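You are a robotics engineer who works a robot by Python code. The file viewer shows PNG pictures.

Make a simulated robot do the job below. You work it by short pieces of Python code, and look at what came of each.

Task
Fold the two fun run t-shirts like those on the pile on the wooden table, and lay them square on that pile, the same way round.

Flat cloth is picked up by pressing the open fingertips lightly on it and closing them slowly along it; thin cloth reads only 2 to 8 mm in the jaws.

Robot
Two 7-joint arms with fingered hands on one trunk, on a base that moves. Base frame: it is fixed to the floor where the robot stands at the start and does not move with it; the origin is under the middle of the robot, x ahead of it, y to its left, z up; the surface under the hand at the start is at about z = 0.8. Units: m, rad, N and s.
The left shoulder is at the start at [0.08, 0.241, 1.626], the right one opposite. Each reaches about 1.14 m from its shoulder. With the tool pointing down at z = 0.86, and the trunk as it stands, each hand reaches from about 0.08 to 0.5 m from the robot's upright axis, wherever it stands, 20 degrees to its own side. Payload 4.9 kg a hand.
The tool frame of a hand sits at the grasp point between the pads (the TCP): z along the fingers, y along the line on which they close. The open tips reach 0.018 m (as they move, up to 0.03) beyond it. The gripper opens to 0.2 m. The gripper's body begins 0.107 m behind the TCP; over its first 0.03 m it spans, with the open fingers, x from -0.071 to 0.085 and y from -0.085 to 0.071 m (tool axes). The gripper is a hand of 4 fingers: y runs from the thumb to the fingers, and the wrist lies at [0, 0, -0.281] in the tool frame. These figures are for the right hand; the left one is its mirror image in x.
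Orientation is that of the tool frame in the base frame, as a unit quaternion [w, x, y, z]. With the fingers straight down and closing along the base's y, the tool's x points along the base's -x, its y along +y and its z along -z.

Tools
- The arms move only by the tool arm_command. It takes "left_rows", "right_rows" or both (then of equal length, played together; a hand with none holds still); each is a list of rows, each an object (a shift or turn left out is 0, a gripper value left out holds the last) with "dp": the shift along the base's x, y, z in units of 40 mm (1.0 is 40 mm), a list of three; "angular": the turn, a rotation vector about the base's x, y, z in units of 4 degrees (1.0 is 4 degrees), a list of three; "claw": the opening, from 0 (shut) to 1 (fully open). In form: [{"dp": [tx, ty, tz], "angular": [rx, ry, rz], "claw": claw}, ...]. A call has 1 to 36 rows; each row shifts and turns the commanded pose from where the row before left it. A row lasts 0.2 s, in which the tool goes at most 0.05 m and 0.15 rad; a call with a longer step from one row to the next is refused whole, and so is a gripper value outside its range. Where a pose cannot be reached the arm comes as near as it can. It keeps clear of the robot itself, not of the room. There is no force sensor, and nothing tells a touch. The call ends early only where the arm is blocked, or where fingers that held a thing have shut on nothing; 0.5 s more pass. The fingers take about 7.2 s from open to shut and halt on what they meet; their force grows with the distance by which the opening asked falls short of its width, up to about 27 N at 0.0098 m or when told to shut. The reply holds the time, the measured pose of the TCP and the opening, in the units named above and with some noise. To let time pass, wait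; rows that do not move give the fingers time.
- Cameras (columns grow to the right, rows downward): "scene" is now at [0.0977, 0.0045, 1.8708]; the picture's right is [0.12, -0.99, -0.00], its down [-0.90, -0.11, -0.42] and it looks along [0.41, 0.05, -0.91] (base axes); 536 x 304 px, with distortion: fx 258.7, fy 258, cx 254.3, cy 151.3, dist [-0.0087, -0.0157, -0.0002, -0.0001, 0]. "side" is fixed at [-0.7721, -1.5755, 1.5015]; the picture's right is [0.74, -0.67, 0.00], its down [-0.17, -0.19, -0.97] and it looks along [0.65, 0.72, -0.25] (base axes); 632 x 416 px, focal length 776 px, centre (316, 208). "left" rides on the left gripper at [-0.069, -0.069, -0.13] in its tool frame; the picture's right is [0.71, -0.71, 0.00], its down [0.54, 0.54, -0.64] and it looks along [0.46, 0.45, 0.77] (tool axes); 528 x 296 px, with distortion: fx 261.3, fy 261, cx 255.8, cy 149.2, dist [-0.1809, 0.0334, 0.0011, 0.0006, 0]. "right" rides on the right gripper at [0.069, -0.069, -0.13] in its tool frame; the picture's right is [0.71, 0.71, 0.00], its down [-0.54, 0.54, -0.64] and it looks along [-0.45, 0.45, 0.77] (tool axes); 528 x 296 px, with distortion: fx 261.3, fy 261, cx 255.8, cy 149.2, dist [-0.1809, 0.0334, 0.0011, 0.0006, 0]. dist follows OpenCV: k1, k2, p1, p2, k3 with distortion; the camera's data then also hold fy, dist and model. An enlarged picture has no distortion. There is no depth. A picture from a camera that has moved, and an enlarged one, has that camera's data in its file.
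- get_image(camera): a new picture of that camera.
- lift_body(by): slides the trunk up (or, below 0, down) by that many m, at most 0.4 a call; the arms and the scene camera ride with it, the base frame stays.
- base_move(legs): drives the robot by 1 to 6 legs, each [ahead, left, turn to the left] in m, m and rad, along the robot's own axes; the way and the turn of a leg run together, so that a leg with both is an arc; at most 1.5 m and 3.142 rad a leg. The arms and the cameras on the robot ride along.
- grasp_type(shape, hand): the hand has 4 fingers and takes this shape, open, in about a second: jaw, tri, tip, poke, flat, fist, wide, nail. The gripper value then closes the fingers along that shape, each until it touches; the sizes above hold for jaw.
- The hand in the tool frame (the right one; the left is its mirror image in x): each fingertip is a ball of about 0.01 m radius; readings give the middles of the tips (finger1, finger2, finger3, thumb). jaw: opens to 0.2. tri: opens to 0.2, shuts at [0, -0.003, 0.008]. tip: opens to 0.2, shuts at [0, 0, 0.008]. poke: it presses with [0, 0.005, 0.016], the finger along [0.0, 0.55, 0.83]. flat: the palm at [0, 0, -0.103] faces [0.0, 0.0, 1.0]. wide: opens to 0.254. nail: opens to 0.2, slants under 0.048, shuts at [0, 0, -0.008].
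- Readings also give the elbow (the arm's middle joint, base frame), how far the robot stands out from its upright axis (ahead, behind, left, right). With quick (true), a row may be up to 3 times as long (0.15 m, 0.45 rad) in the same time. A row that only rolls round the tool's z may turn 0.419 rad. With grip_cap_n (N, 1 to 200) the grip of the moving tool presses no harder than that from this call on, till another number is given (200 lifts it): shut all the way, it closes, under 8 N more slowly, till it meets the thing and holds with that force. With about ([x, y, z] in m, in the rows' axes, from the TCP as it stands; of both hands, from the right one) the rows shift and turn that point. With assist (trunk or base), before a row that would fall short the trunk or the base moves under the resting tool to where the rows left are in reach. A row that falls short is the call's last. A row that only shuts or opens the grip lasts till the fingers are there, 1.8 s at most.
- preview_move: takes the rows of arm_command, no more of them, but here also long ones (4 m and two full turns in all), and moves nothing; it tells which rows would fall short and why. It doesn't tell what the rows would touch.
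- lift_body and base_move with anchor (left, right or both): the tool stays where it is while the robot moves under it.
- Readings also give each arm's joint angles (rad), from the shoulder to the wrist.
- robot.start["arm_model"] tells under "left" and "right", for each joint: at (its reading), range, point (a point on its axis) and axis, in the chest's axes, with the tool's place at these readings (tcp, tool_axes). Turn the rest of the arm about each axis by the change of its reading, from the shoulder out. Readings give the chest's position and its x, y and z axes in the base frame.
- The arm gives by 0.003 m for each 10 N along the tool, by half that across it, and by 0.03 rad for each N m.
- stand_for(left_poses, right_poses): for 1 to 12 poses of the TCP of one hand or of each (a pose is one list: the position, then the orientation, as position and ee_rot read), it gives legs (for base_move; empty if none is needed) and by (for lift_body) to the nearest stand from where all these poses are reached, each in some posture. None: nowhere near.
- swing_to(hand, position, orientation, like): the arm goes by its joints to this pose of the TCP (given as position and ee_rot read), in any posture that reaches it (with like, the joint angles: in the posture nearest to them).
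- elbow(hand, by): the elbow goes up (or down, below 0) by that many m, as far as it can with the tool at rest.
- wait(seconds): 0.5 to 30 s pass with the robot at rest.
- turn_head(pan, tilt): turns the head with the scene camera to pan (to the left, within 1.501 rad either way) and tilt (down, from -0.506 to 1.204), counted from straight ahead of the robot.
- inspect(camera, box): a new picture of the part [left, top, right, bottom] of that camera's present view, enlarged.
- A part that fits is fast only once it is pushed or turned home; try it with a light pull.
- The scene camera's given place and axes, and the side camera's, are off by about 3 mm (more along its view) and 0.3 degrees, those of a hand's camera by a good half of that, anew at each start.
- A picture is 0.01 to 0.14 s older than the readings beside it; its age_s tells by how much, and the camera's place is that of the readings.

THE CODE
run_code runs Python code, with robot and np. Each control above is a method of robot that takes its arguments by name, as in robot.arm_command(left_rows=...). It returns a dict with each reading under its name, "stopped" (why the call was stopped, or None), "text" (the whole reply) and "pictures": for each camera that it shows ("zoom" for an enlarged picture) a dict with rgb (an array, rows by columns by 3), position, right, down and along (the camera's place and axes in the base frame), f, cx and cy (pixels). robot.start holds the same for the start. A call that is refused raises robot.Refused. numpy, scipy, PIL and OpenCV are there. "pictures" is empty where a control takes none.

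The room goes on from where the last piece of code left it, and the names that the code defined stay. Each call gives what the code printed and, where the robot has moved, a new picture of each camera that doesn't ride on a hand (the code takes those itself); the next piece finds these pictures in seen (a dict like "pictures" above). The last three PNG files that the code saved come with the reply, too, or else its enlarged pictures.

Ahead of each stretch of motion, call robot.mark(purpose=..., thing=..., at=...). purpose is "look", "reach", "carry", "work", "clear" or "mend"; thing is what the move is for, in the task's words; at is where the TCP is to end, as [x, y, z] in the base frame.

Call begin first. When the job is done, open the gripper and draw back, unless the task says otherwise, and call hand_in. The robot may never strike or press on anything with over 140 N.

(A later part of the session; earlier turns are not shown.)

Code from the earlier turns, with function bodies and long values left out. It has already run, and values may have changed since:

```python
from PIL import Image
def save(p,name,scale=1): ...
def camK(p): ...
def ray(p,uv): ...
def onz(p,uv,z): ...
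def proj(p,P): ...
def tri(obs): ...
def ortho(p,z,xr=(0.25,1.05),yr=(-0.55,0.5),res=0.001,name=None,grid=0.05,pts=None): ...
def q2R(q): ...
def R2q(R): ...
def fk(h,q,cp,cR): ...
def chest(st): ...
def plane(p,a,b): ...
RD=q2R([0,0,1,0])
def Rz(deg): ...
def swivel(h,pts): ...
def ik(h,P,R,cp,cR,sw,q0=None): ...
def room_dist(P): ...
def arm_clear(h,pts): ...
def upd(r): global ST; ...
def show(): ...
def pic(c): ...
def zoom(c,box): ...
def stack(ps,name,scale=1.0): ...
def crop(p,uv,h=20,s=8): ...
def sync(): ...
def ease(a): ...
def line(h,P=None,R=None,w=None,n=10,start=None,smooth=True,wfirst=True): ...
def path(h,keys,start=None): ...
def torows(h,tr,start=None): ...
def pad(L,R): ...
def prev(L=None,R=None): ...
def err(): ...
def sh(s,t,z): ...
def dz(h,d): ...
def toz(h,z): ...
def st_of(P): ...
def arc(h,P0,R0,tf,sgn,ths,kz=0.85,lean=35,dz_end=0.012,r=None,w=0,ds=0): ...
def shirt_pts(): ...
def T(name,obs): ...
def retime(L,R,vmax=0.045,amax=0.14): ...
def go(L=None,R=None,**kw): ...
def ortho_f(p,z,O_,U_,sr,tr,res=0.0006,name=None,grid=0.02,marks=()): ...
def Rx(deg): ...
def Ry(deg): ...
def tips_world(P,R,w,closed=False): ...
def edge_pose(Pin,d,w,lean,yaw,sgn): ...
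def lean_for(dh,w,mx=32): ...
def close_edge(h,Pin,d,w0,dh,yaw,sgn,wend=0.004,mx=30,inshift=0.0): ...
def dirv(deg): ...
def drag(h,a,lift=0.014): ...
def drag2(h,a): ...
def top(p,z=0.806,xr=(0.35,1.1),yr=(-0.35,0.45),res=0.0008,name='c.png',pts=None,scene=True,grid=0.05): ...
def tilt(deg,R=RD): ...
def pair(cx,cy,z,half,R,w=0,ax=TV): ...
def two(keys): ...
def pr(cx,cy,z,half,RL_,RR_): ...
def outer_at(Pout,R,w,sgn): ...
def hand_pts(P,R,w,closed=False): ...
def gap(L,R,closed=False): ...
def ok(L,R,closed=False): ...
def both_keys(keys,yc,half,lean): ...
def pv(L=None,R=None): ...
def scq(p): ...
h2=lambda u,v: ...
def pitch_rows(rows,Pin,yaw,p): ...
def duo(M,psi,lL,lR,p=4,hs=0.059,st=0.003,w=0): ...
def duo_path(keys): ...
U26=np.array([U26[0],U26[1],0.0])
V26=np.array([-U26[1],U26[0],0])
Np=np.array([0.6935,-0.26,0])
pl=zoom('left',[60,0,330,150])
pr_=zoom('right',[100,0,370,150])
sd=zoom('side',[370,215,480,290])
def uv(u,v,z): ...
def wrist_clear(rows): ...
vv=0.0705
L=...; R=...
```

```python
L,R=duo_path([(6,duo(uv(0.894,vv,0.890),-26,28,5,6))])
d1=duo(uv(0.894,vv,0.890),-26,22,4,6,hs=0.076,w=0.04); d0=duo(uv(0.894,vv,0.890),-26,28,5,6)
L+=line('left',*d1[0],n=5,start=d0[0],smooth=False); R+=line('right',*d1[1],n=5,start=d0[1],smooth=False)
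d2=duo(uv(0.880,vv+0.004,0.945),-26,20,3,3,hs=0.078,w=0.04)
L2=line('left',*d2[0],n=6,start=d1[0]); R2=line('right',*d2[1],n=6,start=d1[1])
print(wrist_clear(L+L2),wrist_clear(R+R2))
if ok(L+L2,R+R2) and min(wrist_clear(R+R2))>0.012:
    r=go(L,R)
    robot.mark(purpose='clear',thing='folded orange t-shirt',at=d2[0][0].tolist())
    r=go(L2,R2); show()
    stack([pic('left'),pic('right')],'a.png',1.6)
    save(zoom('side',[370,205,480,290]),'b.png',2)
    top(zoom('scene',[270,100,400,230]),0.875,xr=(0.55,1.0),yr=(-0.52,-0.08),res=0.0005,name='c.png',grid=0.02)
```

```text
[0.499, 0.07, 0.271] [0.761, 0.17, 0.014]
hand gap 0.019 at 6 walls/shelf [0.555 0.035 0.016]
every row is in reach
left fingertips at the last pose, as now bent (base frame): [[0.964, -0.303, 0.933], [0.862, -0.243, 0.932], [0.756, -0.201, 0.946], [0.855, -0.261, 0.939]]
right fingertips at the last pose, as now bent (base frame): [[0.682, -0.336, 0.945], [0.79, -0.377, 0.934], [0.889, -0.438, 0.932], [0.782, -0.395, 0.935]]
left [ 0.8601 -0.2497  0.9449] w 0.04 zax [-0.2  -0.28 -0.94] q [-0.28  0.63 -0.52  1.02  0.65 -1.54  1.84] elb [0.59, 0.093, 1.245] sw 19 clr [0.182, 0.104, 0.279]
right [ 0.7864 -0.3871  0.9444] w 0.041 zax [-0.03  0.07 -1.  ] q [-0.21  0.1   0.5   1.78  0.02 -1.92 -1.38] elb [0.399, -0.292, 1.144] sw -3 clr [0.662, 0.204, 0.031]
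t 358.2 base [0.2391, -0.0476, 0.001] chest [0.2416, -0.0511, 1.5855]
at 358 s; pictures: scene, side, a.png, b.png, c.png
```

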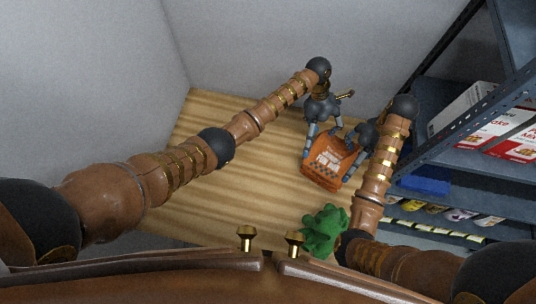

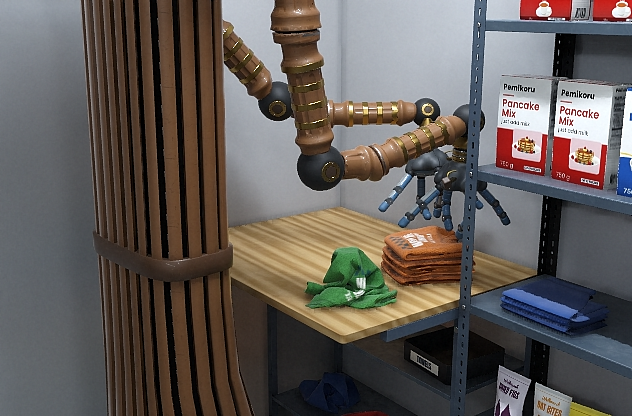

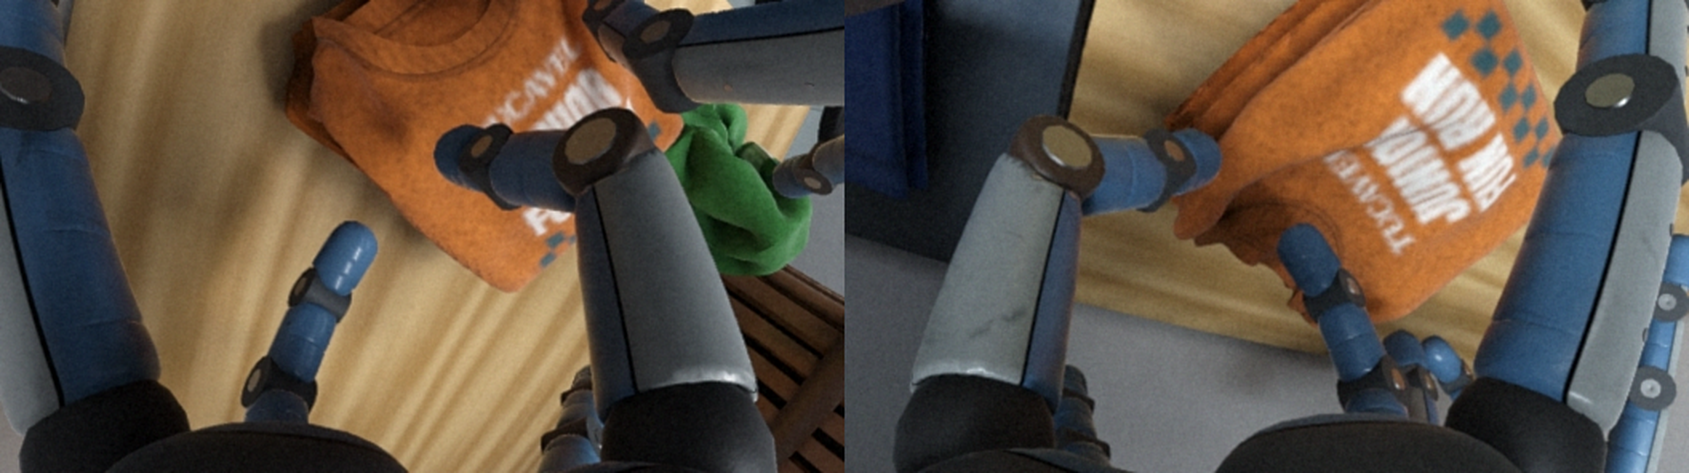

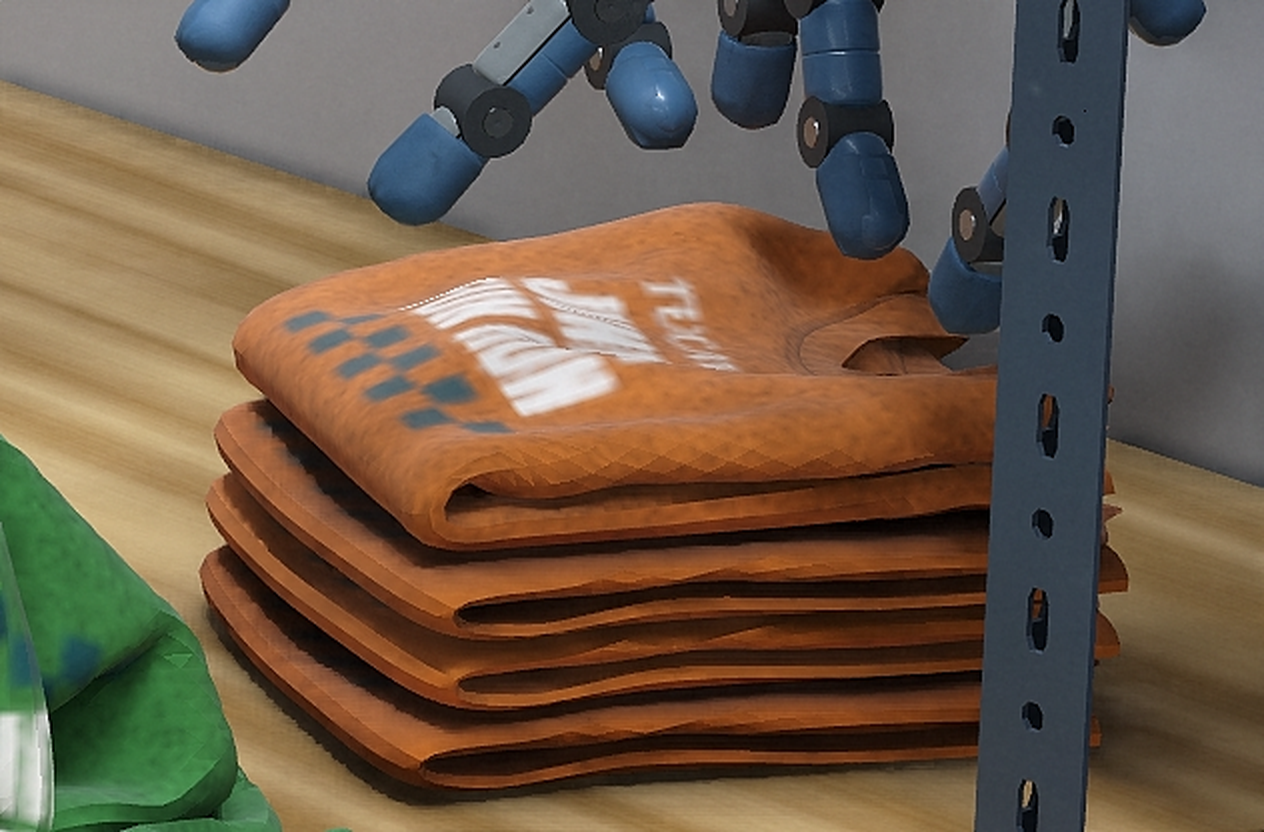

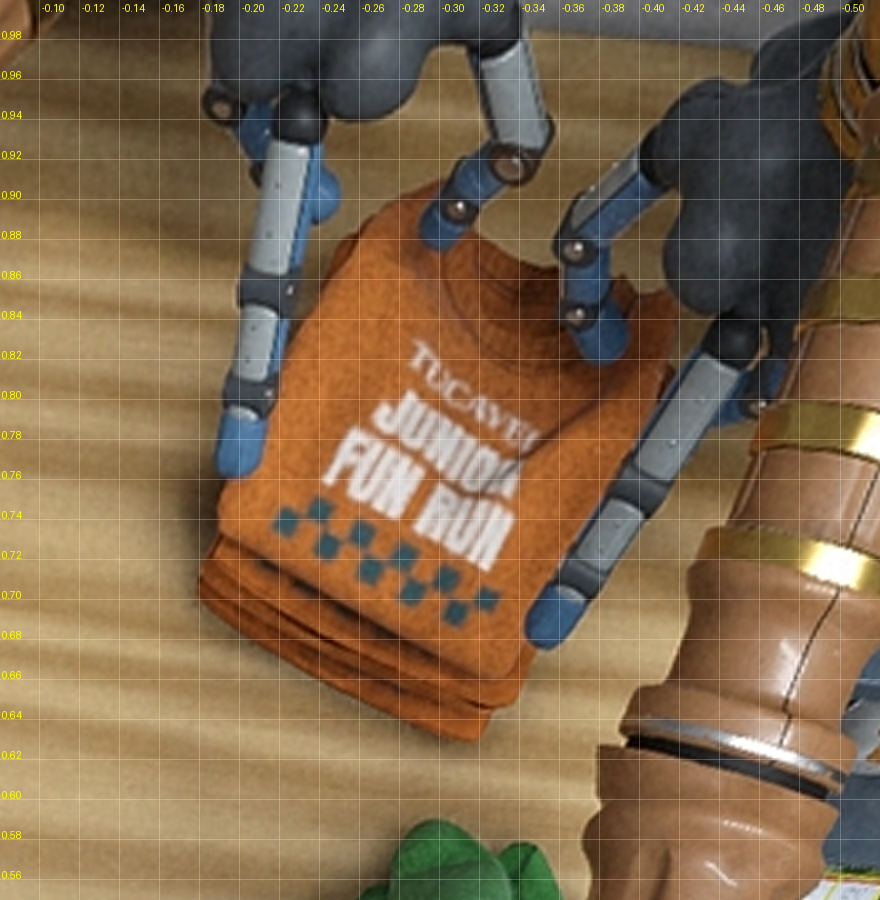

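```python
sd=zoom('side',[370,205,480,290])
im=Image.fromarray(sd['rgb'].astype(np.uint8)).resize((1264,832),Image.LANCZOS); from PIL import ImageDraw
dr=ImageDraw.Draw(im)
for u_,v_ in [(0.76,0.135),(0.87,0.135),(0.80,0.07),(0.76,-0.01),(0.87,-0.01)]:
    for z in [0.86,0.87,0.88,0.89,0.90,0.91]:
        p=np.array(proj(sd,uv(u_,v_,z)))[0]*2; dr.ellipse([p[0]-2,p[1]-2,p[0]+2,p[1]+2],fill=(0,255,255)); dr.text((p[0]+4,p[1]-5),'%.2f'%z,fill=(0,255,255))
im.save('b.png')
save(zoom('side',[298,238,404,316]),'a.png',2)
save(zoom('scene',[285,195,365,265]),'c.png',2)
```

```text
at 358 s; pictures: b.png, a.png, c.png
```

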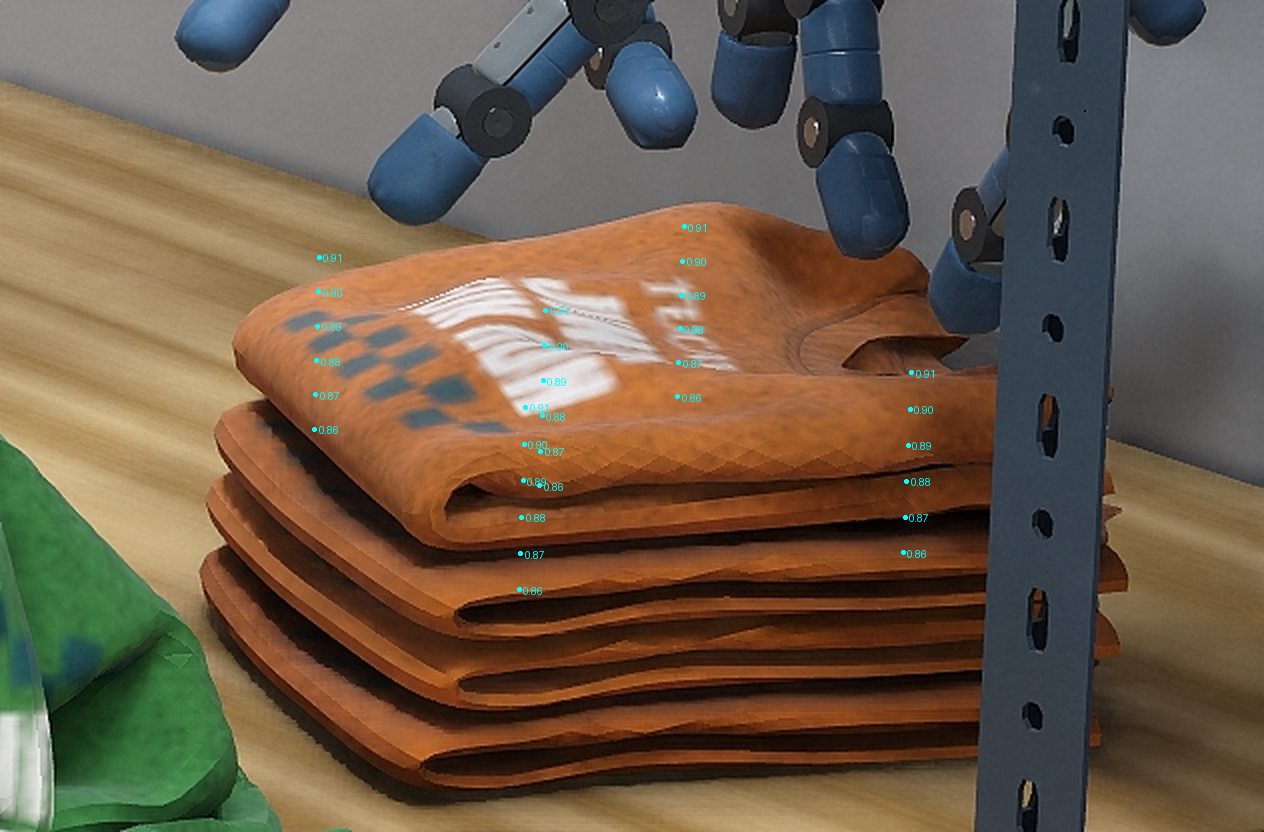

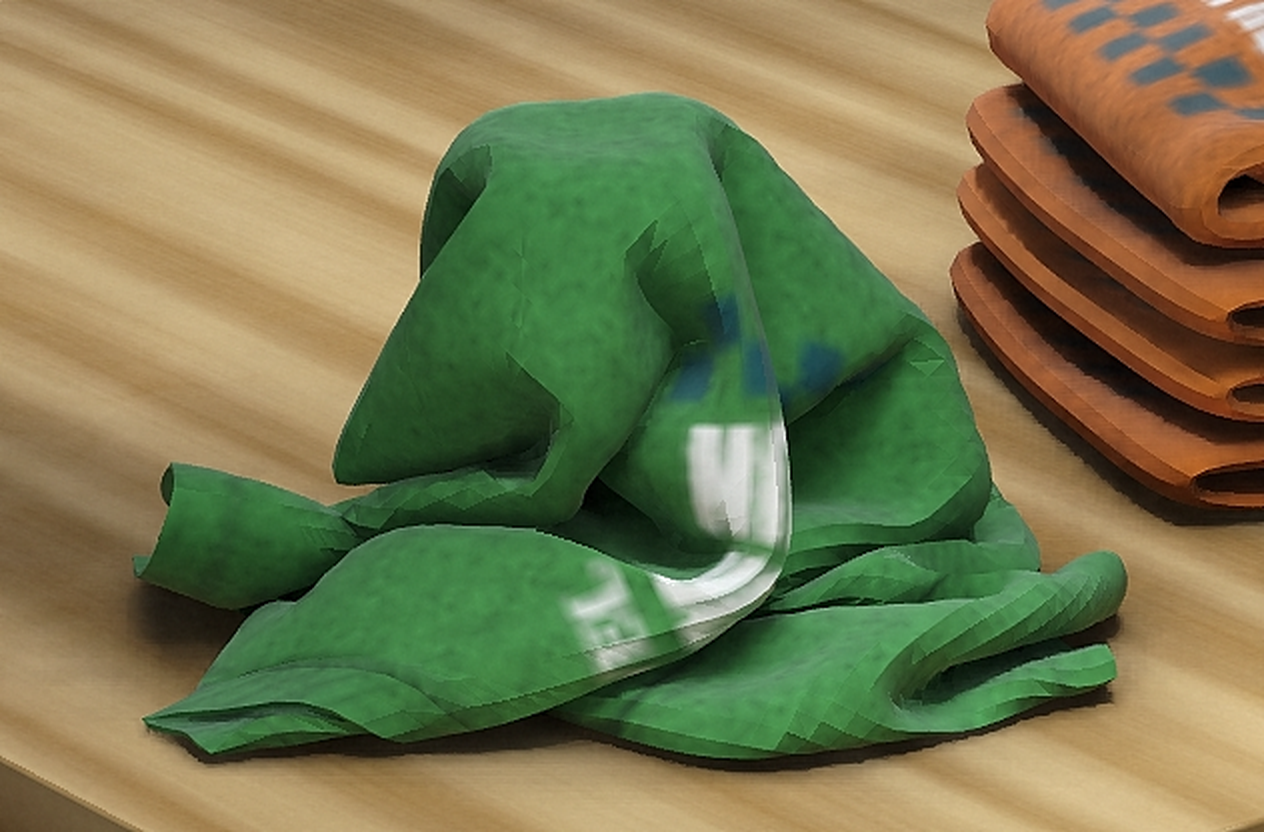

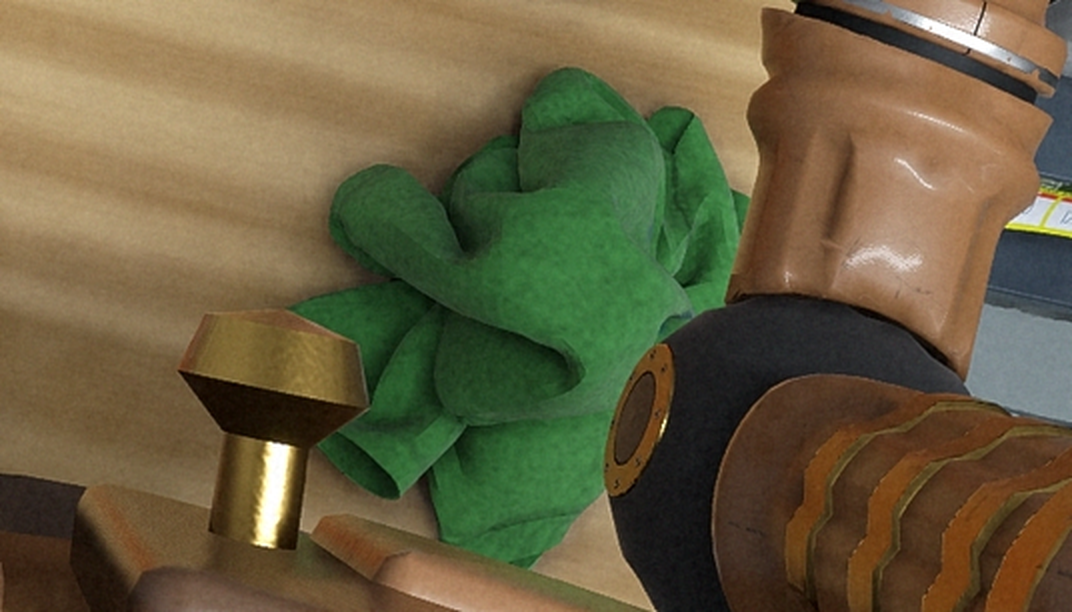

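```python
robot.mark(purpose='work',thing='orange t-shirt on the pile, smooth flat',at=uv(0.872,0.155,0.89).tolist())
wq=0.026
def inner(u,v,z,side,lean,w=wq): 
    return edge_pose(uv(u,v,z),None,w,lean,-26,side)
a1=inner(0.872,0.116,0.896,1,16); a2=inner(0.874,0.136,0.891,1,16); a3=inner(0.868,0.145,0.95,1,14)
b1=inner(0.870,0.024,0.893,-1,5); b2=inner(0.872,0.008,0.889,-1,5); b3=inner(0.850,0.012,0.955,-1,3)
L=path('left',[(5,*a1,wq),(9,*a2,wq),(14,*a3,wq)]); R=path('right',[(5,*b1,wq),(9,*b2,wq),(14,*b3,wq)])
print(wrist_clear(L),wrist_clear(R))
if ok(L,R) and min(wrist_clear(R))>0.012:
    go(L,R)
    stack([pic('left'),pic('right')],'a.png',1.6)
    save(zoom('side',[370,205,480,290]),'b.png',2)
    top(zoom('scene',[270,100,400,230]),0.885,xr=(0.55,1.0),yr=(-0.52,-0.08),res=0.0005,name='c.png',grid=0.02)
```

```text
[0.516, 0.101, 0.258] [0.755, 0.2, 0.017]
hand gap 0.033 at 4 walls/shelf [0.541 0.048 0.016]
every row is in reach
left fingertips at the last pose, as now bent (base frame): [[0.987, -0.29, 0.964], [0.867, -0.204, 0.937], [0.726, -0.162, 0.964], [0.841, -0.256, 0.952]]
right fingertips at the last pose, as now bent (base frame): [[0.628, -0.32, 0.975], [0.772, -0.357, 0.955], [0.89, -0.448, 0.974], [0.746, -0.41, 0.952]]
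at 362 s; pictures: scene, side, a.png, b.png, c.png
```

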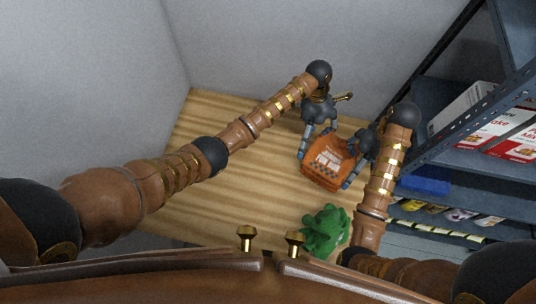

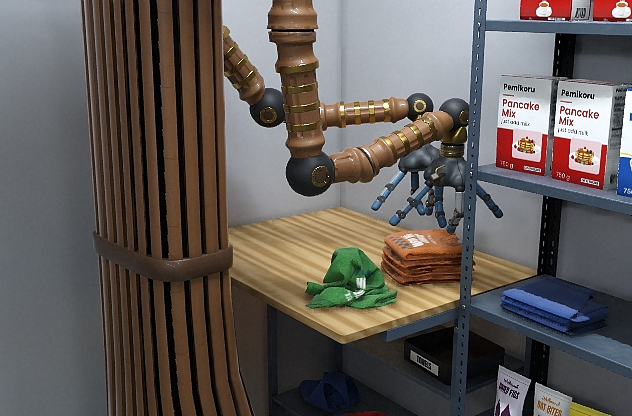

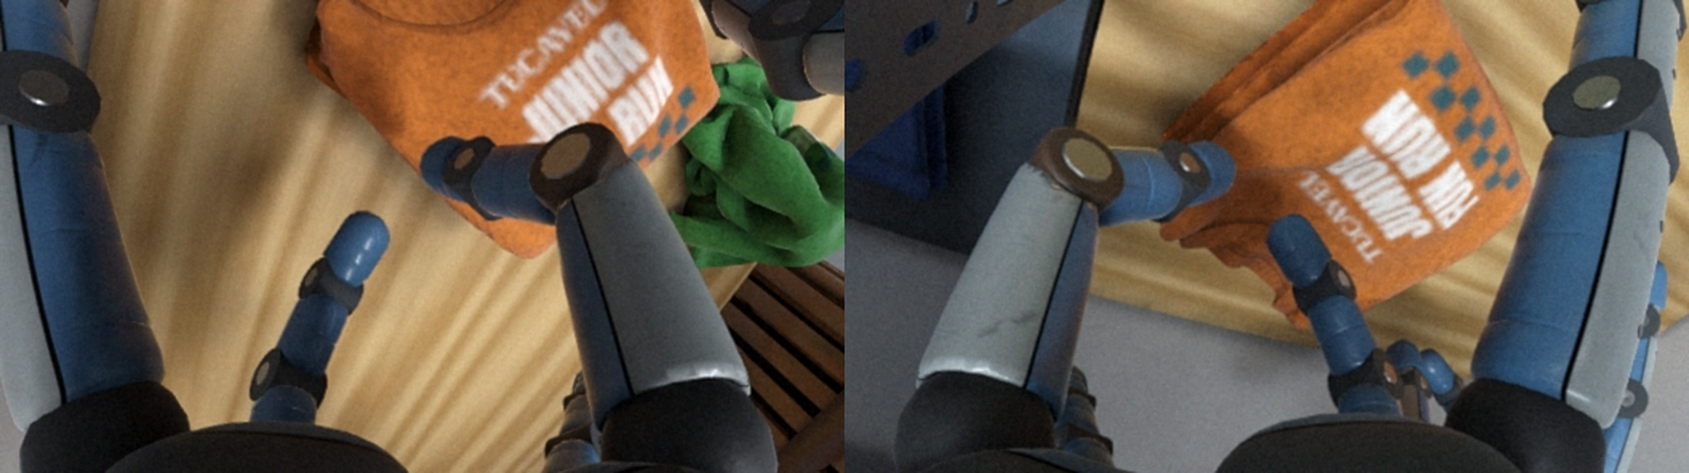

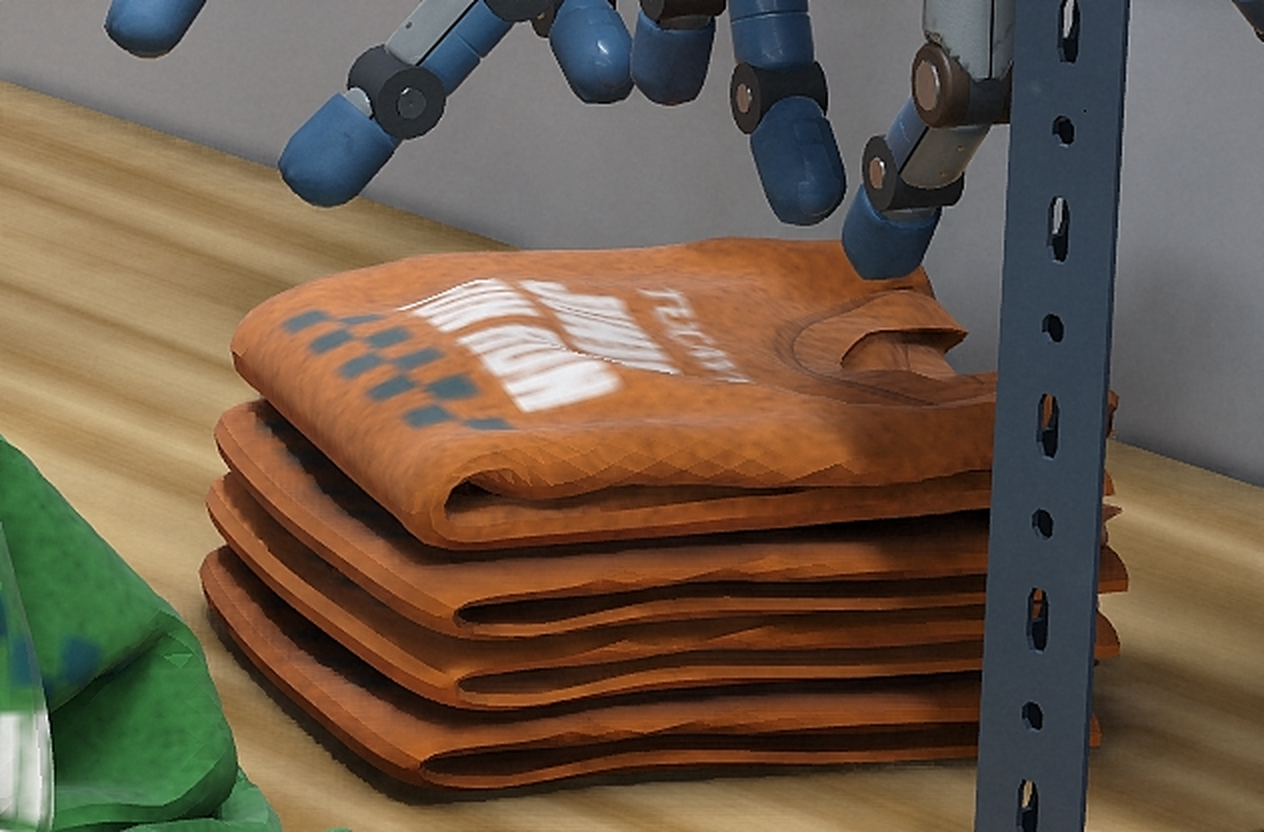

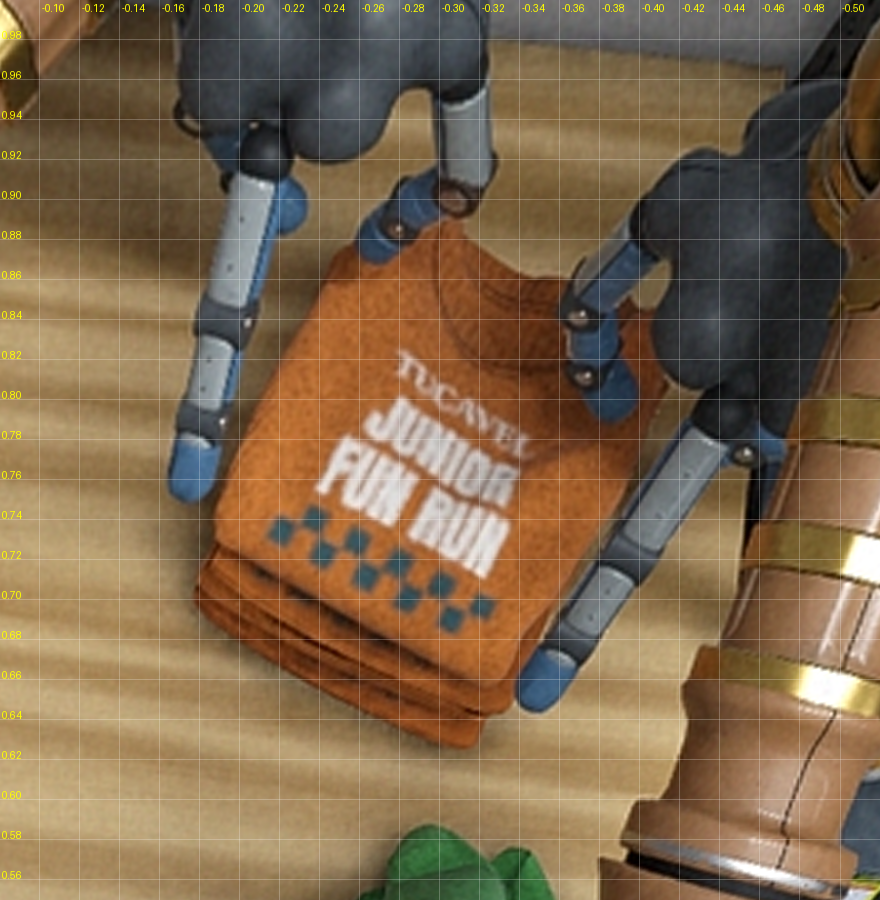

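```python
robot.mark(purpose='reach',thing='green t-shirt',at=[0.62,-0.14,1.0])
L=path('left',[(7,[0.77,-0.16,1.00],Rz(-5)*RD*Rx(8),0.04),(18,[0.64,-0.13,0.99],Rz(55)*RD,0.04)])
R=path('right',[(6,[0.69,-0.355,0.995],Rz(-24)*RD*Rx(-3),0.04),(13,[0.55,-0.39,1.0],Rz(-8)*RD,0.04),(18,[0.47,-0.42,0.99],Rz(5)*RD,0.04)])
print(wrist_clear(L),wrist_clear(R))
print(ok(L,R))
```

```text
[0.48, 0.134, 0.279] [0.734, 0.244, 0.04]
hand gap 0.062 at 0 walls/shelf [0.413 0.058 0.033]
left hand would fall short: row 16, 17 (row 16: joint 1, 7 at its end (1 is at the shoulder); short by 0.007 m and 0.035 rad; another posture of the arm reaches the last pose; with assist the robot looks for a place from which the rows are in reach)
left fingertips at the last pose, as now bent (base frame): [[0.725, -0.01, 1.002], [0.622, -0.117, 0.982], [0.557, -0.248, 1.003], [0.659, -0.143, 0.982]]
right fingertips at the last pose, as now bent (base frame): [[0.324, -0.432, 1.003], [0.468, -0.397, 0.982], [0.615, -0.408, 1.002], [0.472, -0.443, 0.982]]
False
at 362 s; pictures: scene, side
```

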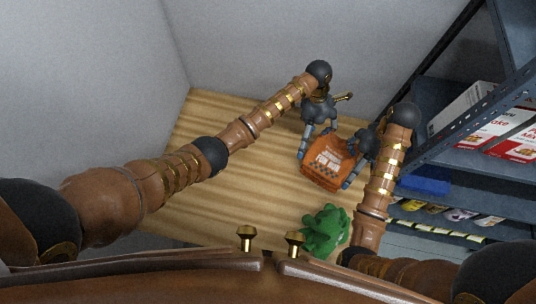

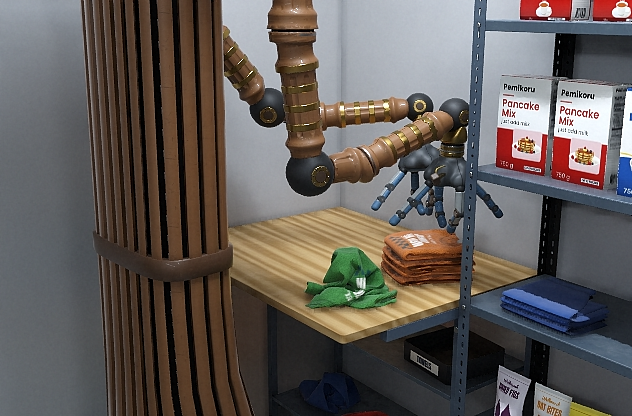

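```python
L=path('left',[(7,[0.78,-0.18,0.995],Rz(-12)*RD*Rx(8),0.04),(18,[0.665,-0.17,0.985],Rz(28)*RD,0.04)])
R=path('right',[(6,[0.69,-0.355,0.995],Rz(-24)*RD*Rx(-3),0.04),(13,[0.55,-0.39,1.0],Rz(-8)*RD,0.04),(18,[0.47,-0.42,0.99],Rz(5)*RD,0.04)])
if ok(L,R):
    go(L,R); show()
    pl=zoom('left',[0,0,528,296]); pr_=zoom('right',[0,0,528,296])
    save(pl,'a.png',2.2); save(pr_,'b.png',2.2)
    save(zoom('scene',[285,190,365,265]),'c.png',2)
```

```text
hand gap 0.062 at 0 walls/shelf [0.497 0.058 0.033]
every row is in reach
left fingertips at the last pose, as now bent (base frame): [[0.795, -0.102, 0.998], [0.655, -0.151, 0.977], [0.537, -0.238, 0.998], [0.676, -0.19, 0.977]]
right fingertips at the last pose, as now bent (base frame): [[0.324, -0.432, 1.003], [0.468, -0.397, 0.982], [0.615, -0.408, 1.002], [0.472, -0.443, 0.982]]
left [ 0.6654 -0.1703  0.9854] w 0.0387 zax [-0. -0. -1.] q [-0.28  0.17 -0.58  1.82  0.1  -1.95  2.95] elb [0.412, 0.14, 1.151] sw 6 clr [0.183, 0.352, 0.26]
right [ 0.4698 -0.4201  0.9901] w 0.0406 zax [-0.  0. -1.] q [-0.28 -0.74  0.52  2.44  0.35 -1.76 -1.7 ] elb [0.057, -0.385, 1.232] sw 38 clr [0.663, 0.525, 0.167]
t 366.0 base [0.2391, -0.0476, 0.001] chest [0.2373, -0.0515, 1.5861]
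at 366 s; pictures: scene, side, a.png, b.png, c.png
```

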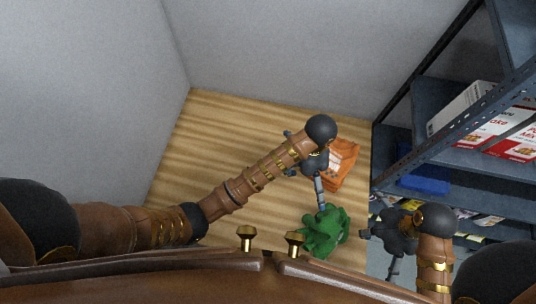

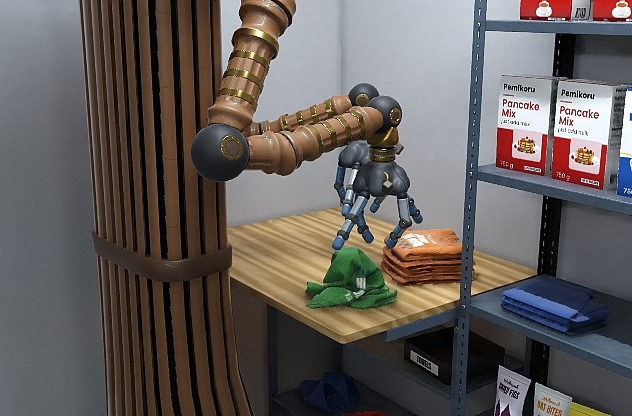

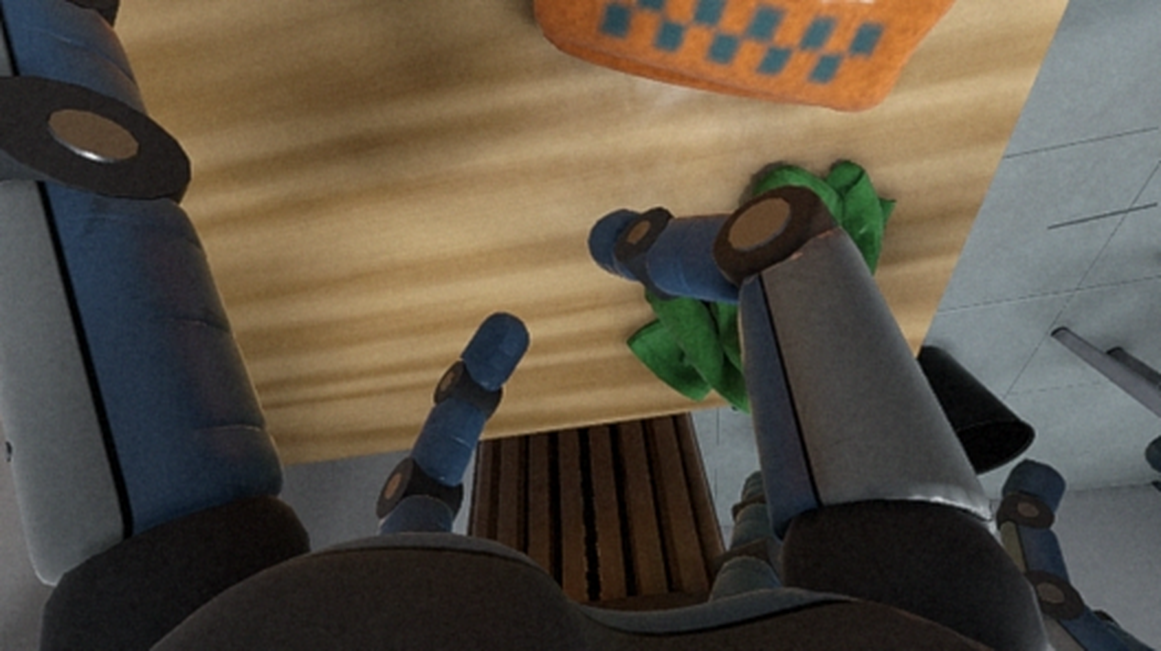

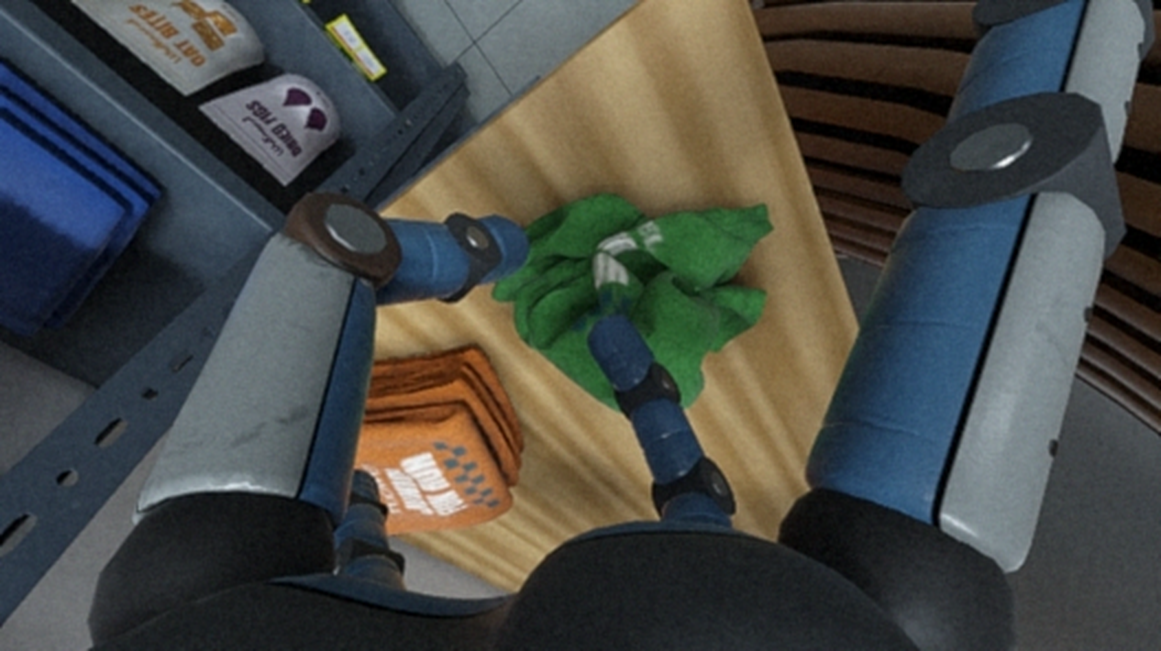

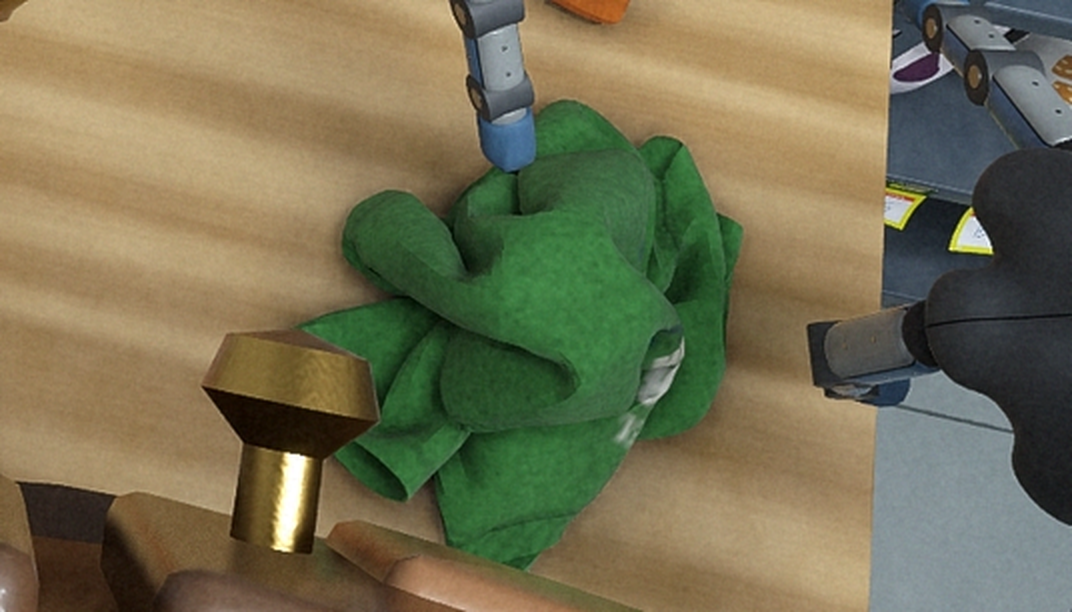

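```python
gr=zoom('right',[210,75,365,195]); save(gr,'a.png',2.4)
gl=zoom('left',[275,60,420,195]); save(gl,'b.png',2.4)
gs=zoom('scene',[295,197,355,262]); top(gs,0.815,xr=(0.36,0.66),yr=(-0.43,-0.13),res=0.0003,name='c.png',grid=0.02)
```

```text
at 366 s; pictures: a.png, b.png, c.png
```

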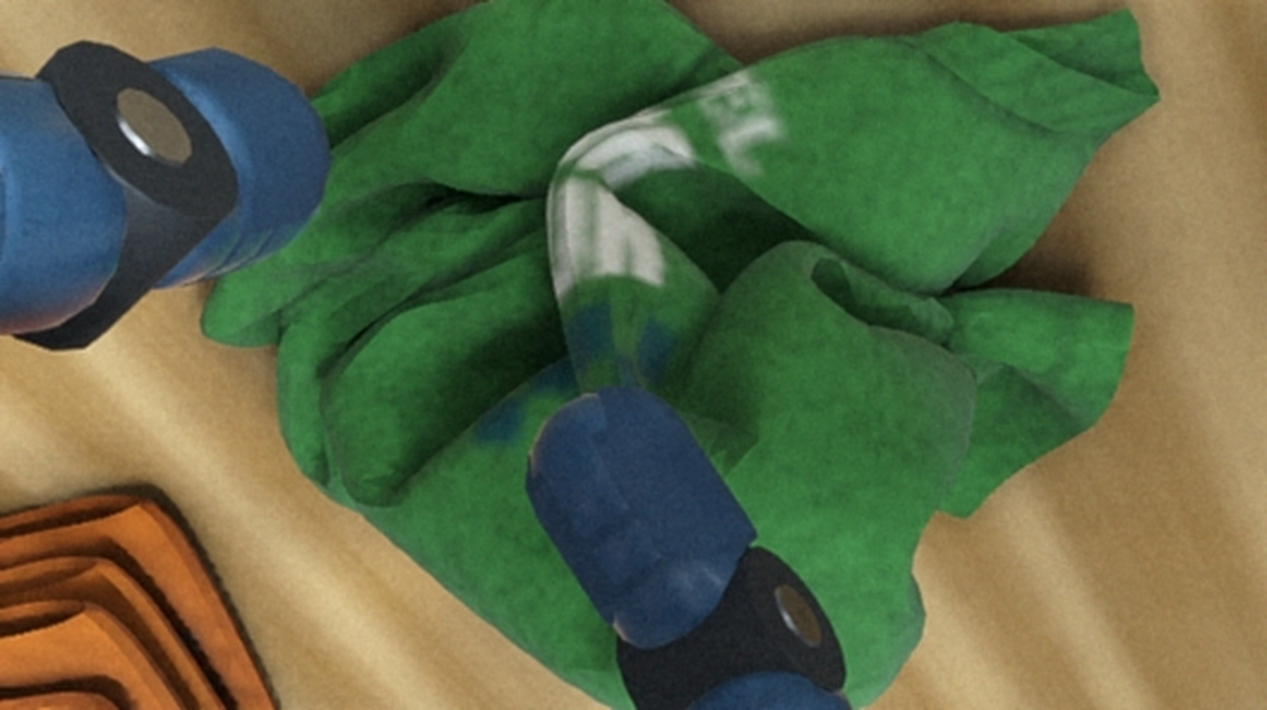

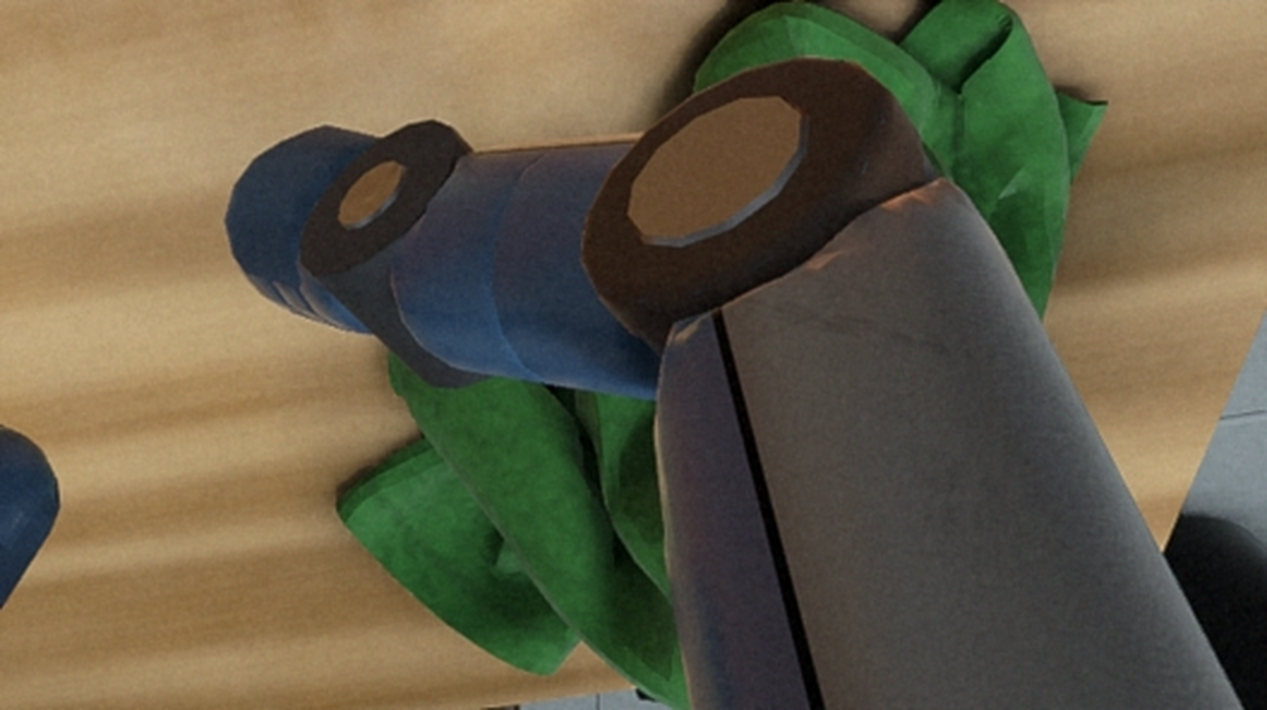

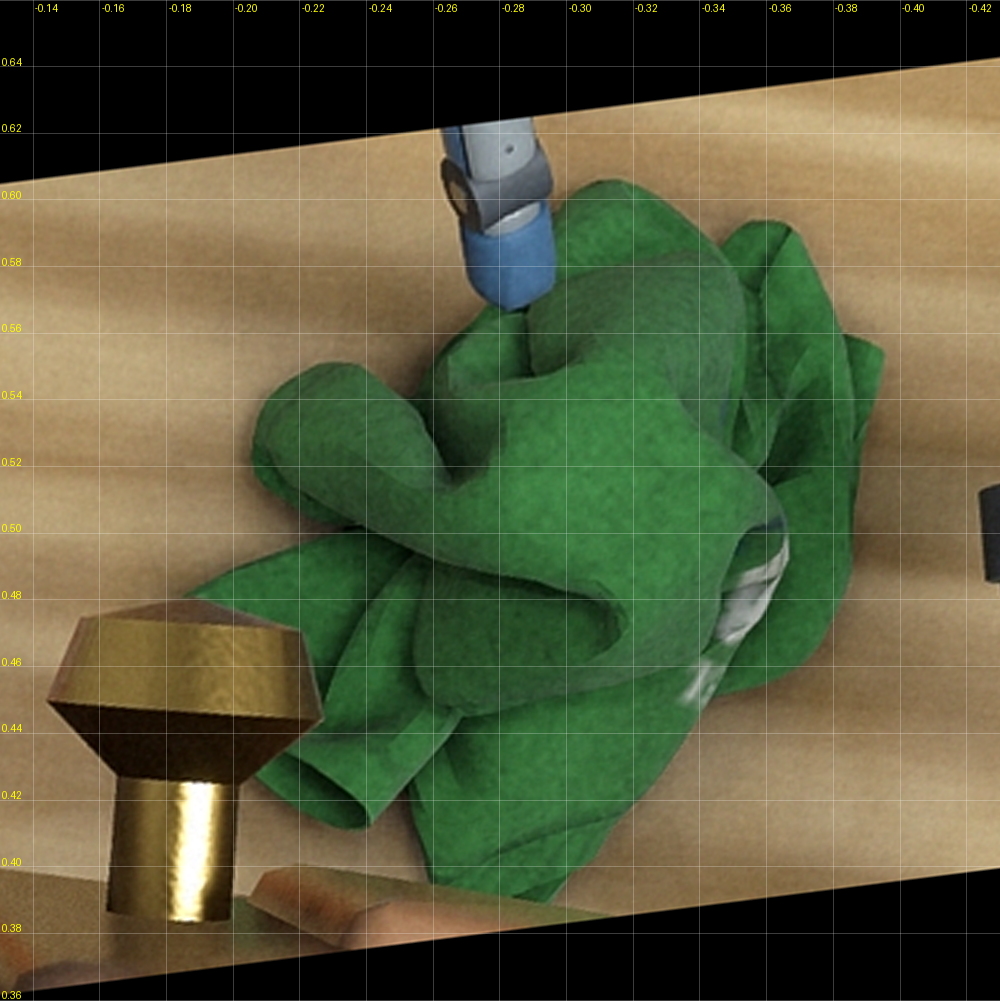

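```python
a=zoom('side',[352,275,404,313]); save(a,'a.png',2)
b=zoom('scene',[328,205,358,245]); save(b,'b.png',2.2)
c=zoom('side',[300,272,352,312]); save(c,'c.png',2)
```

```text
at 366 s; pictures: a.png, b.png, c.png
```

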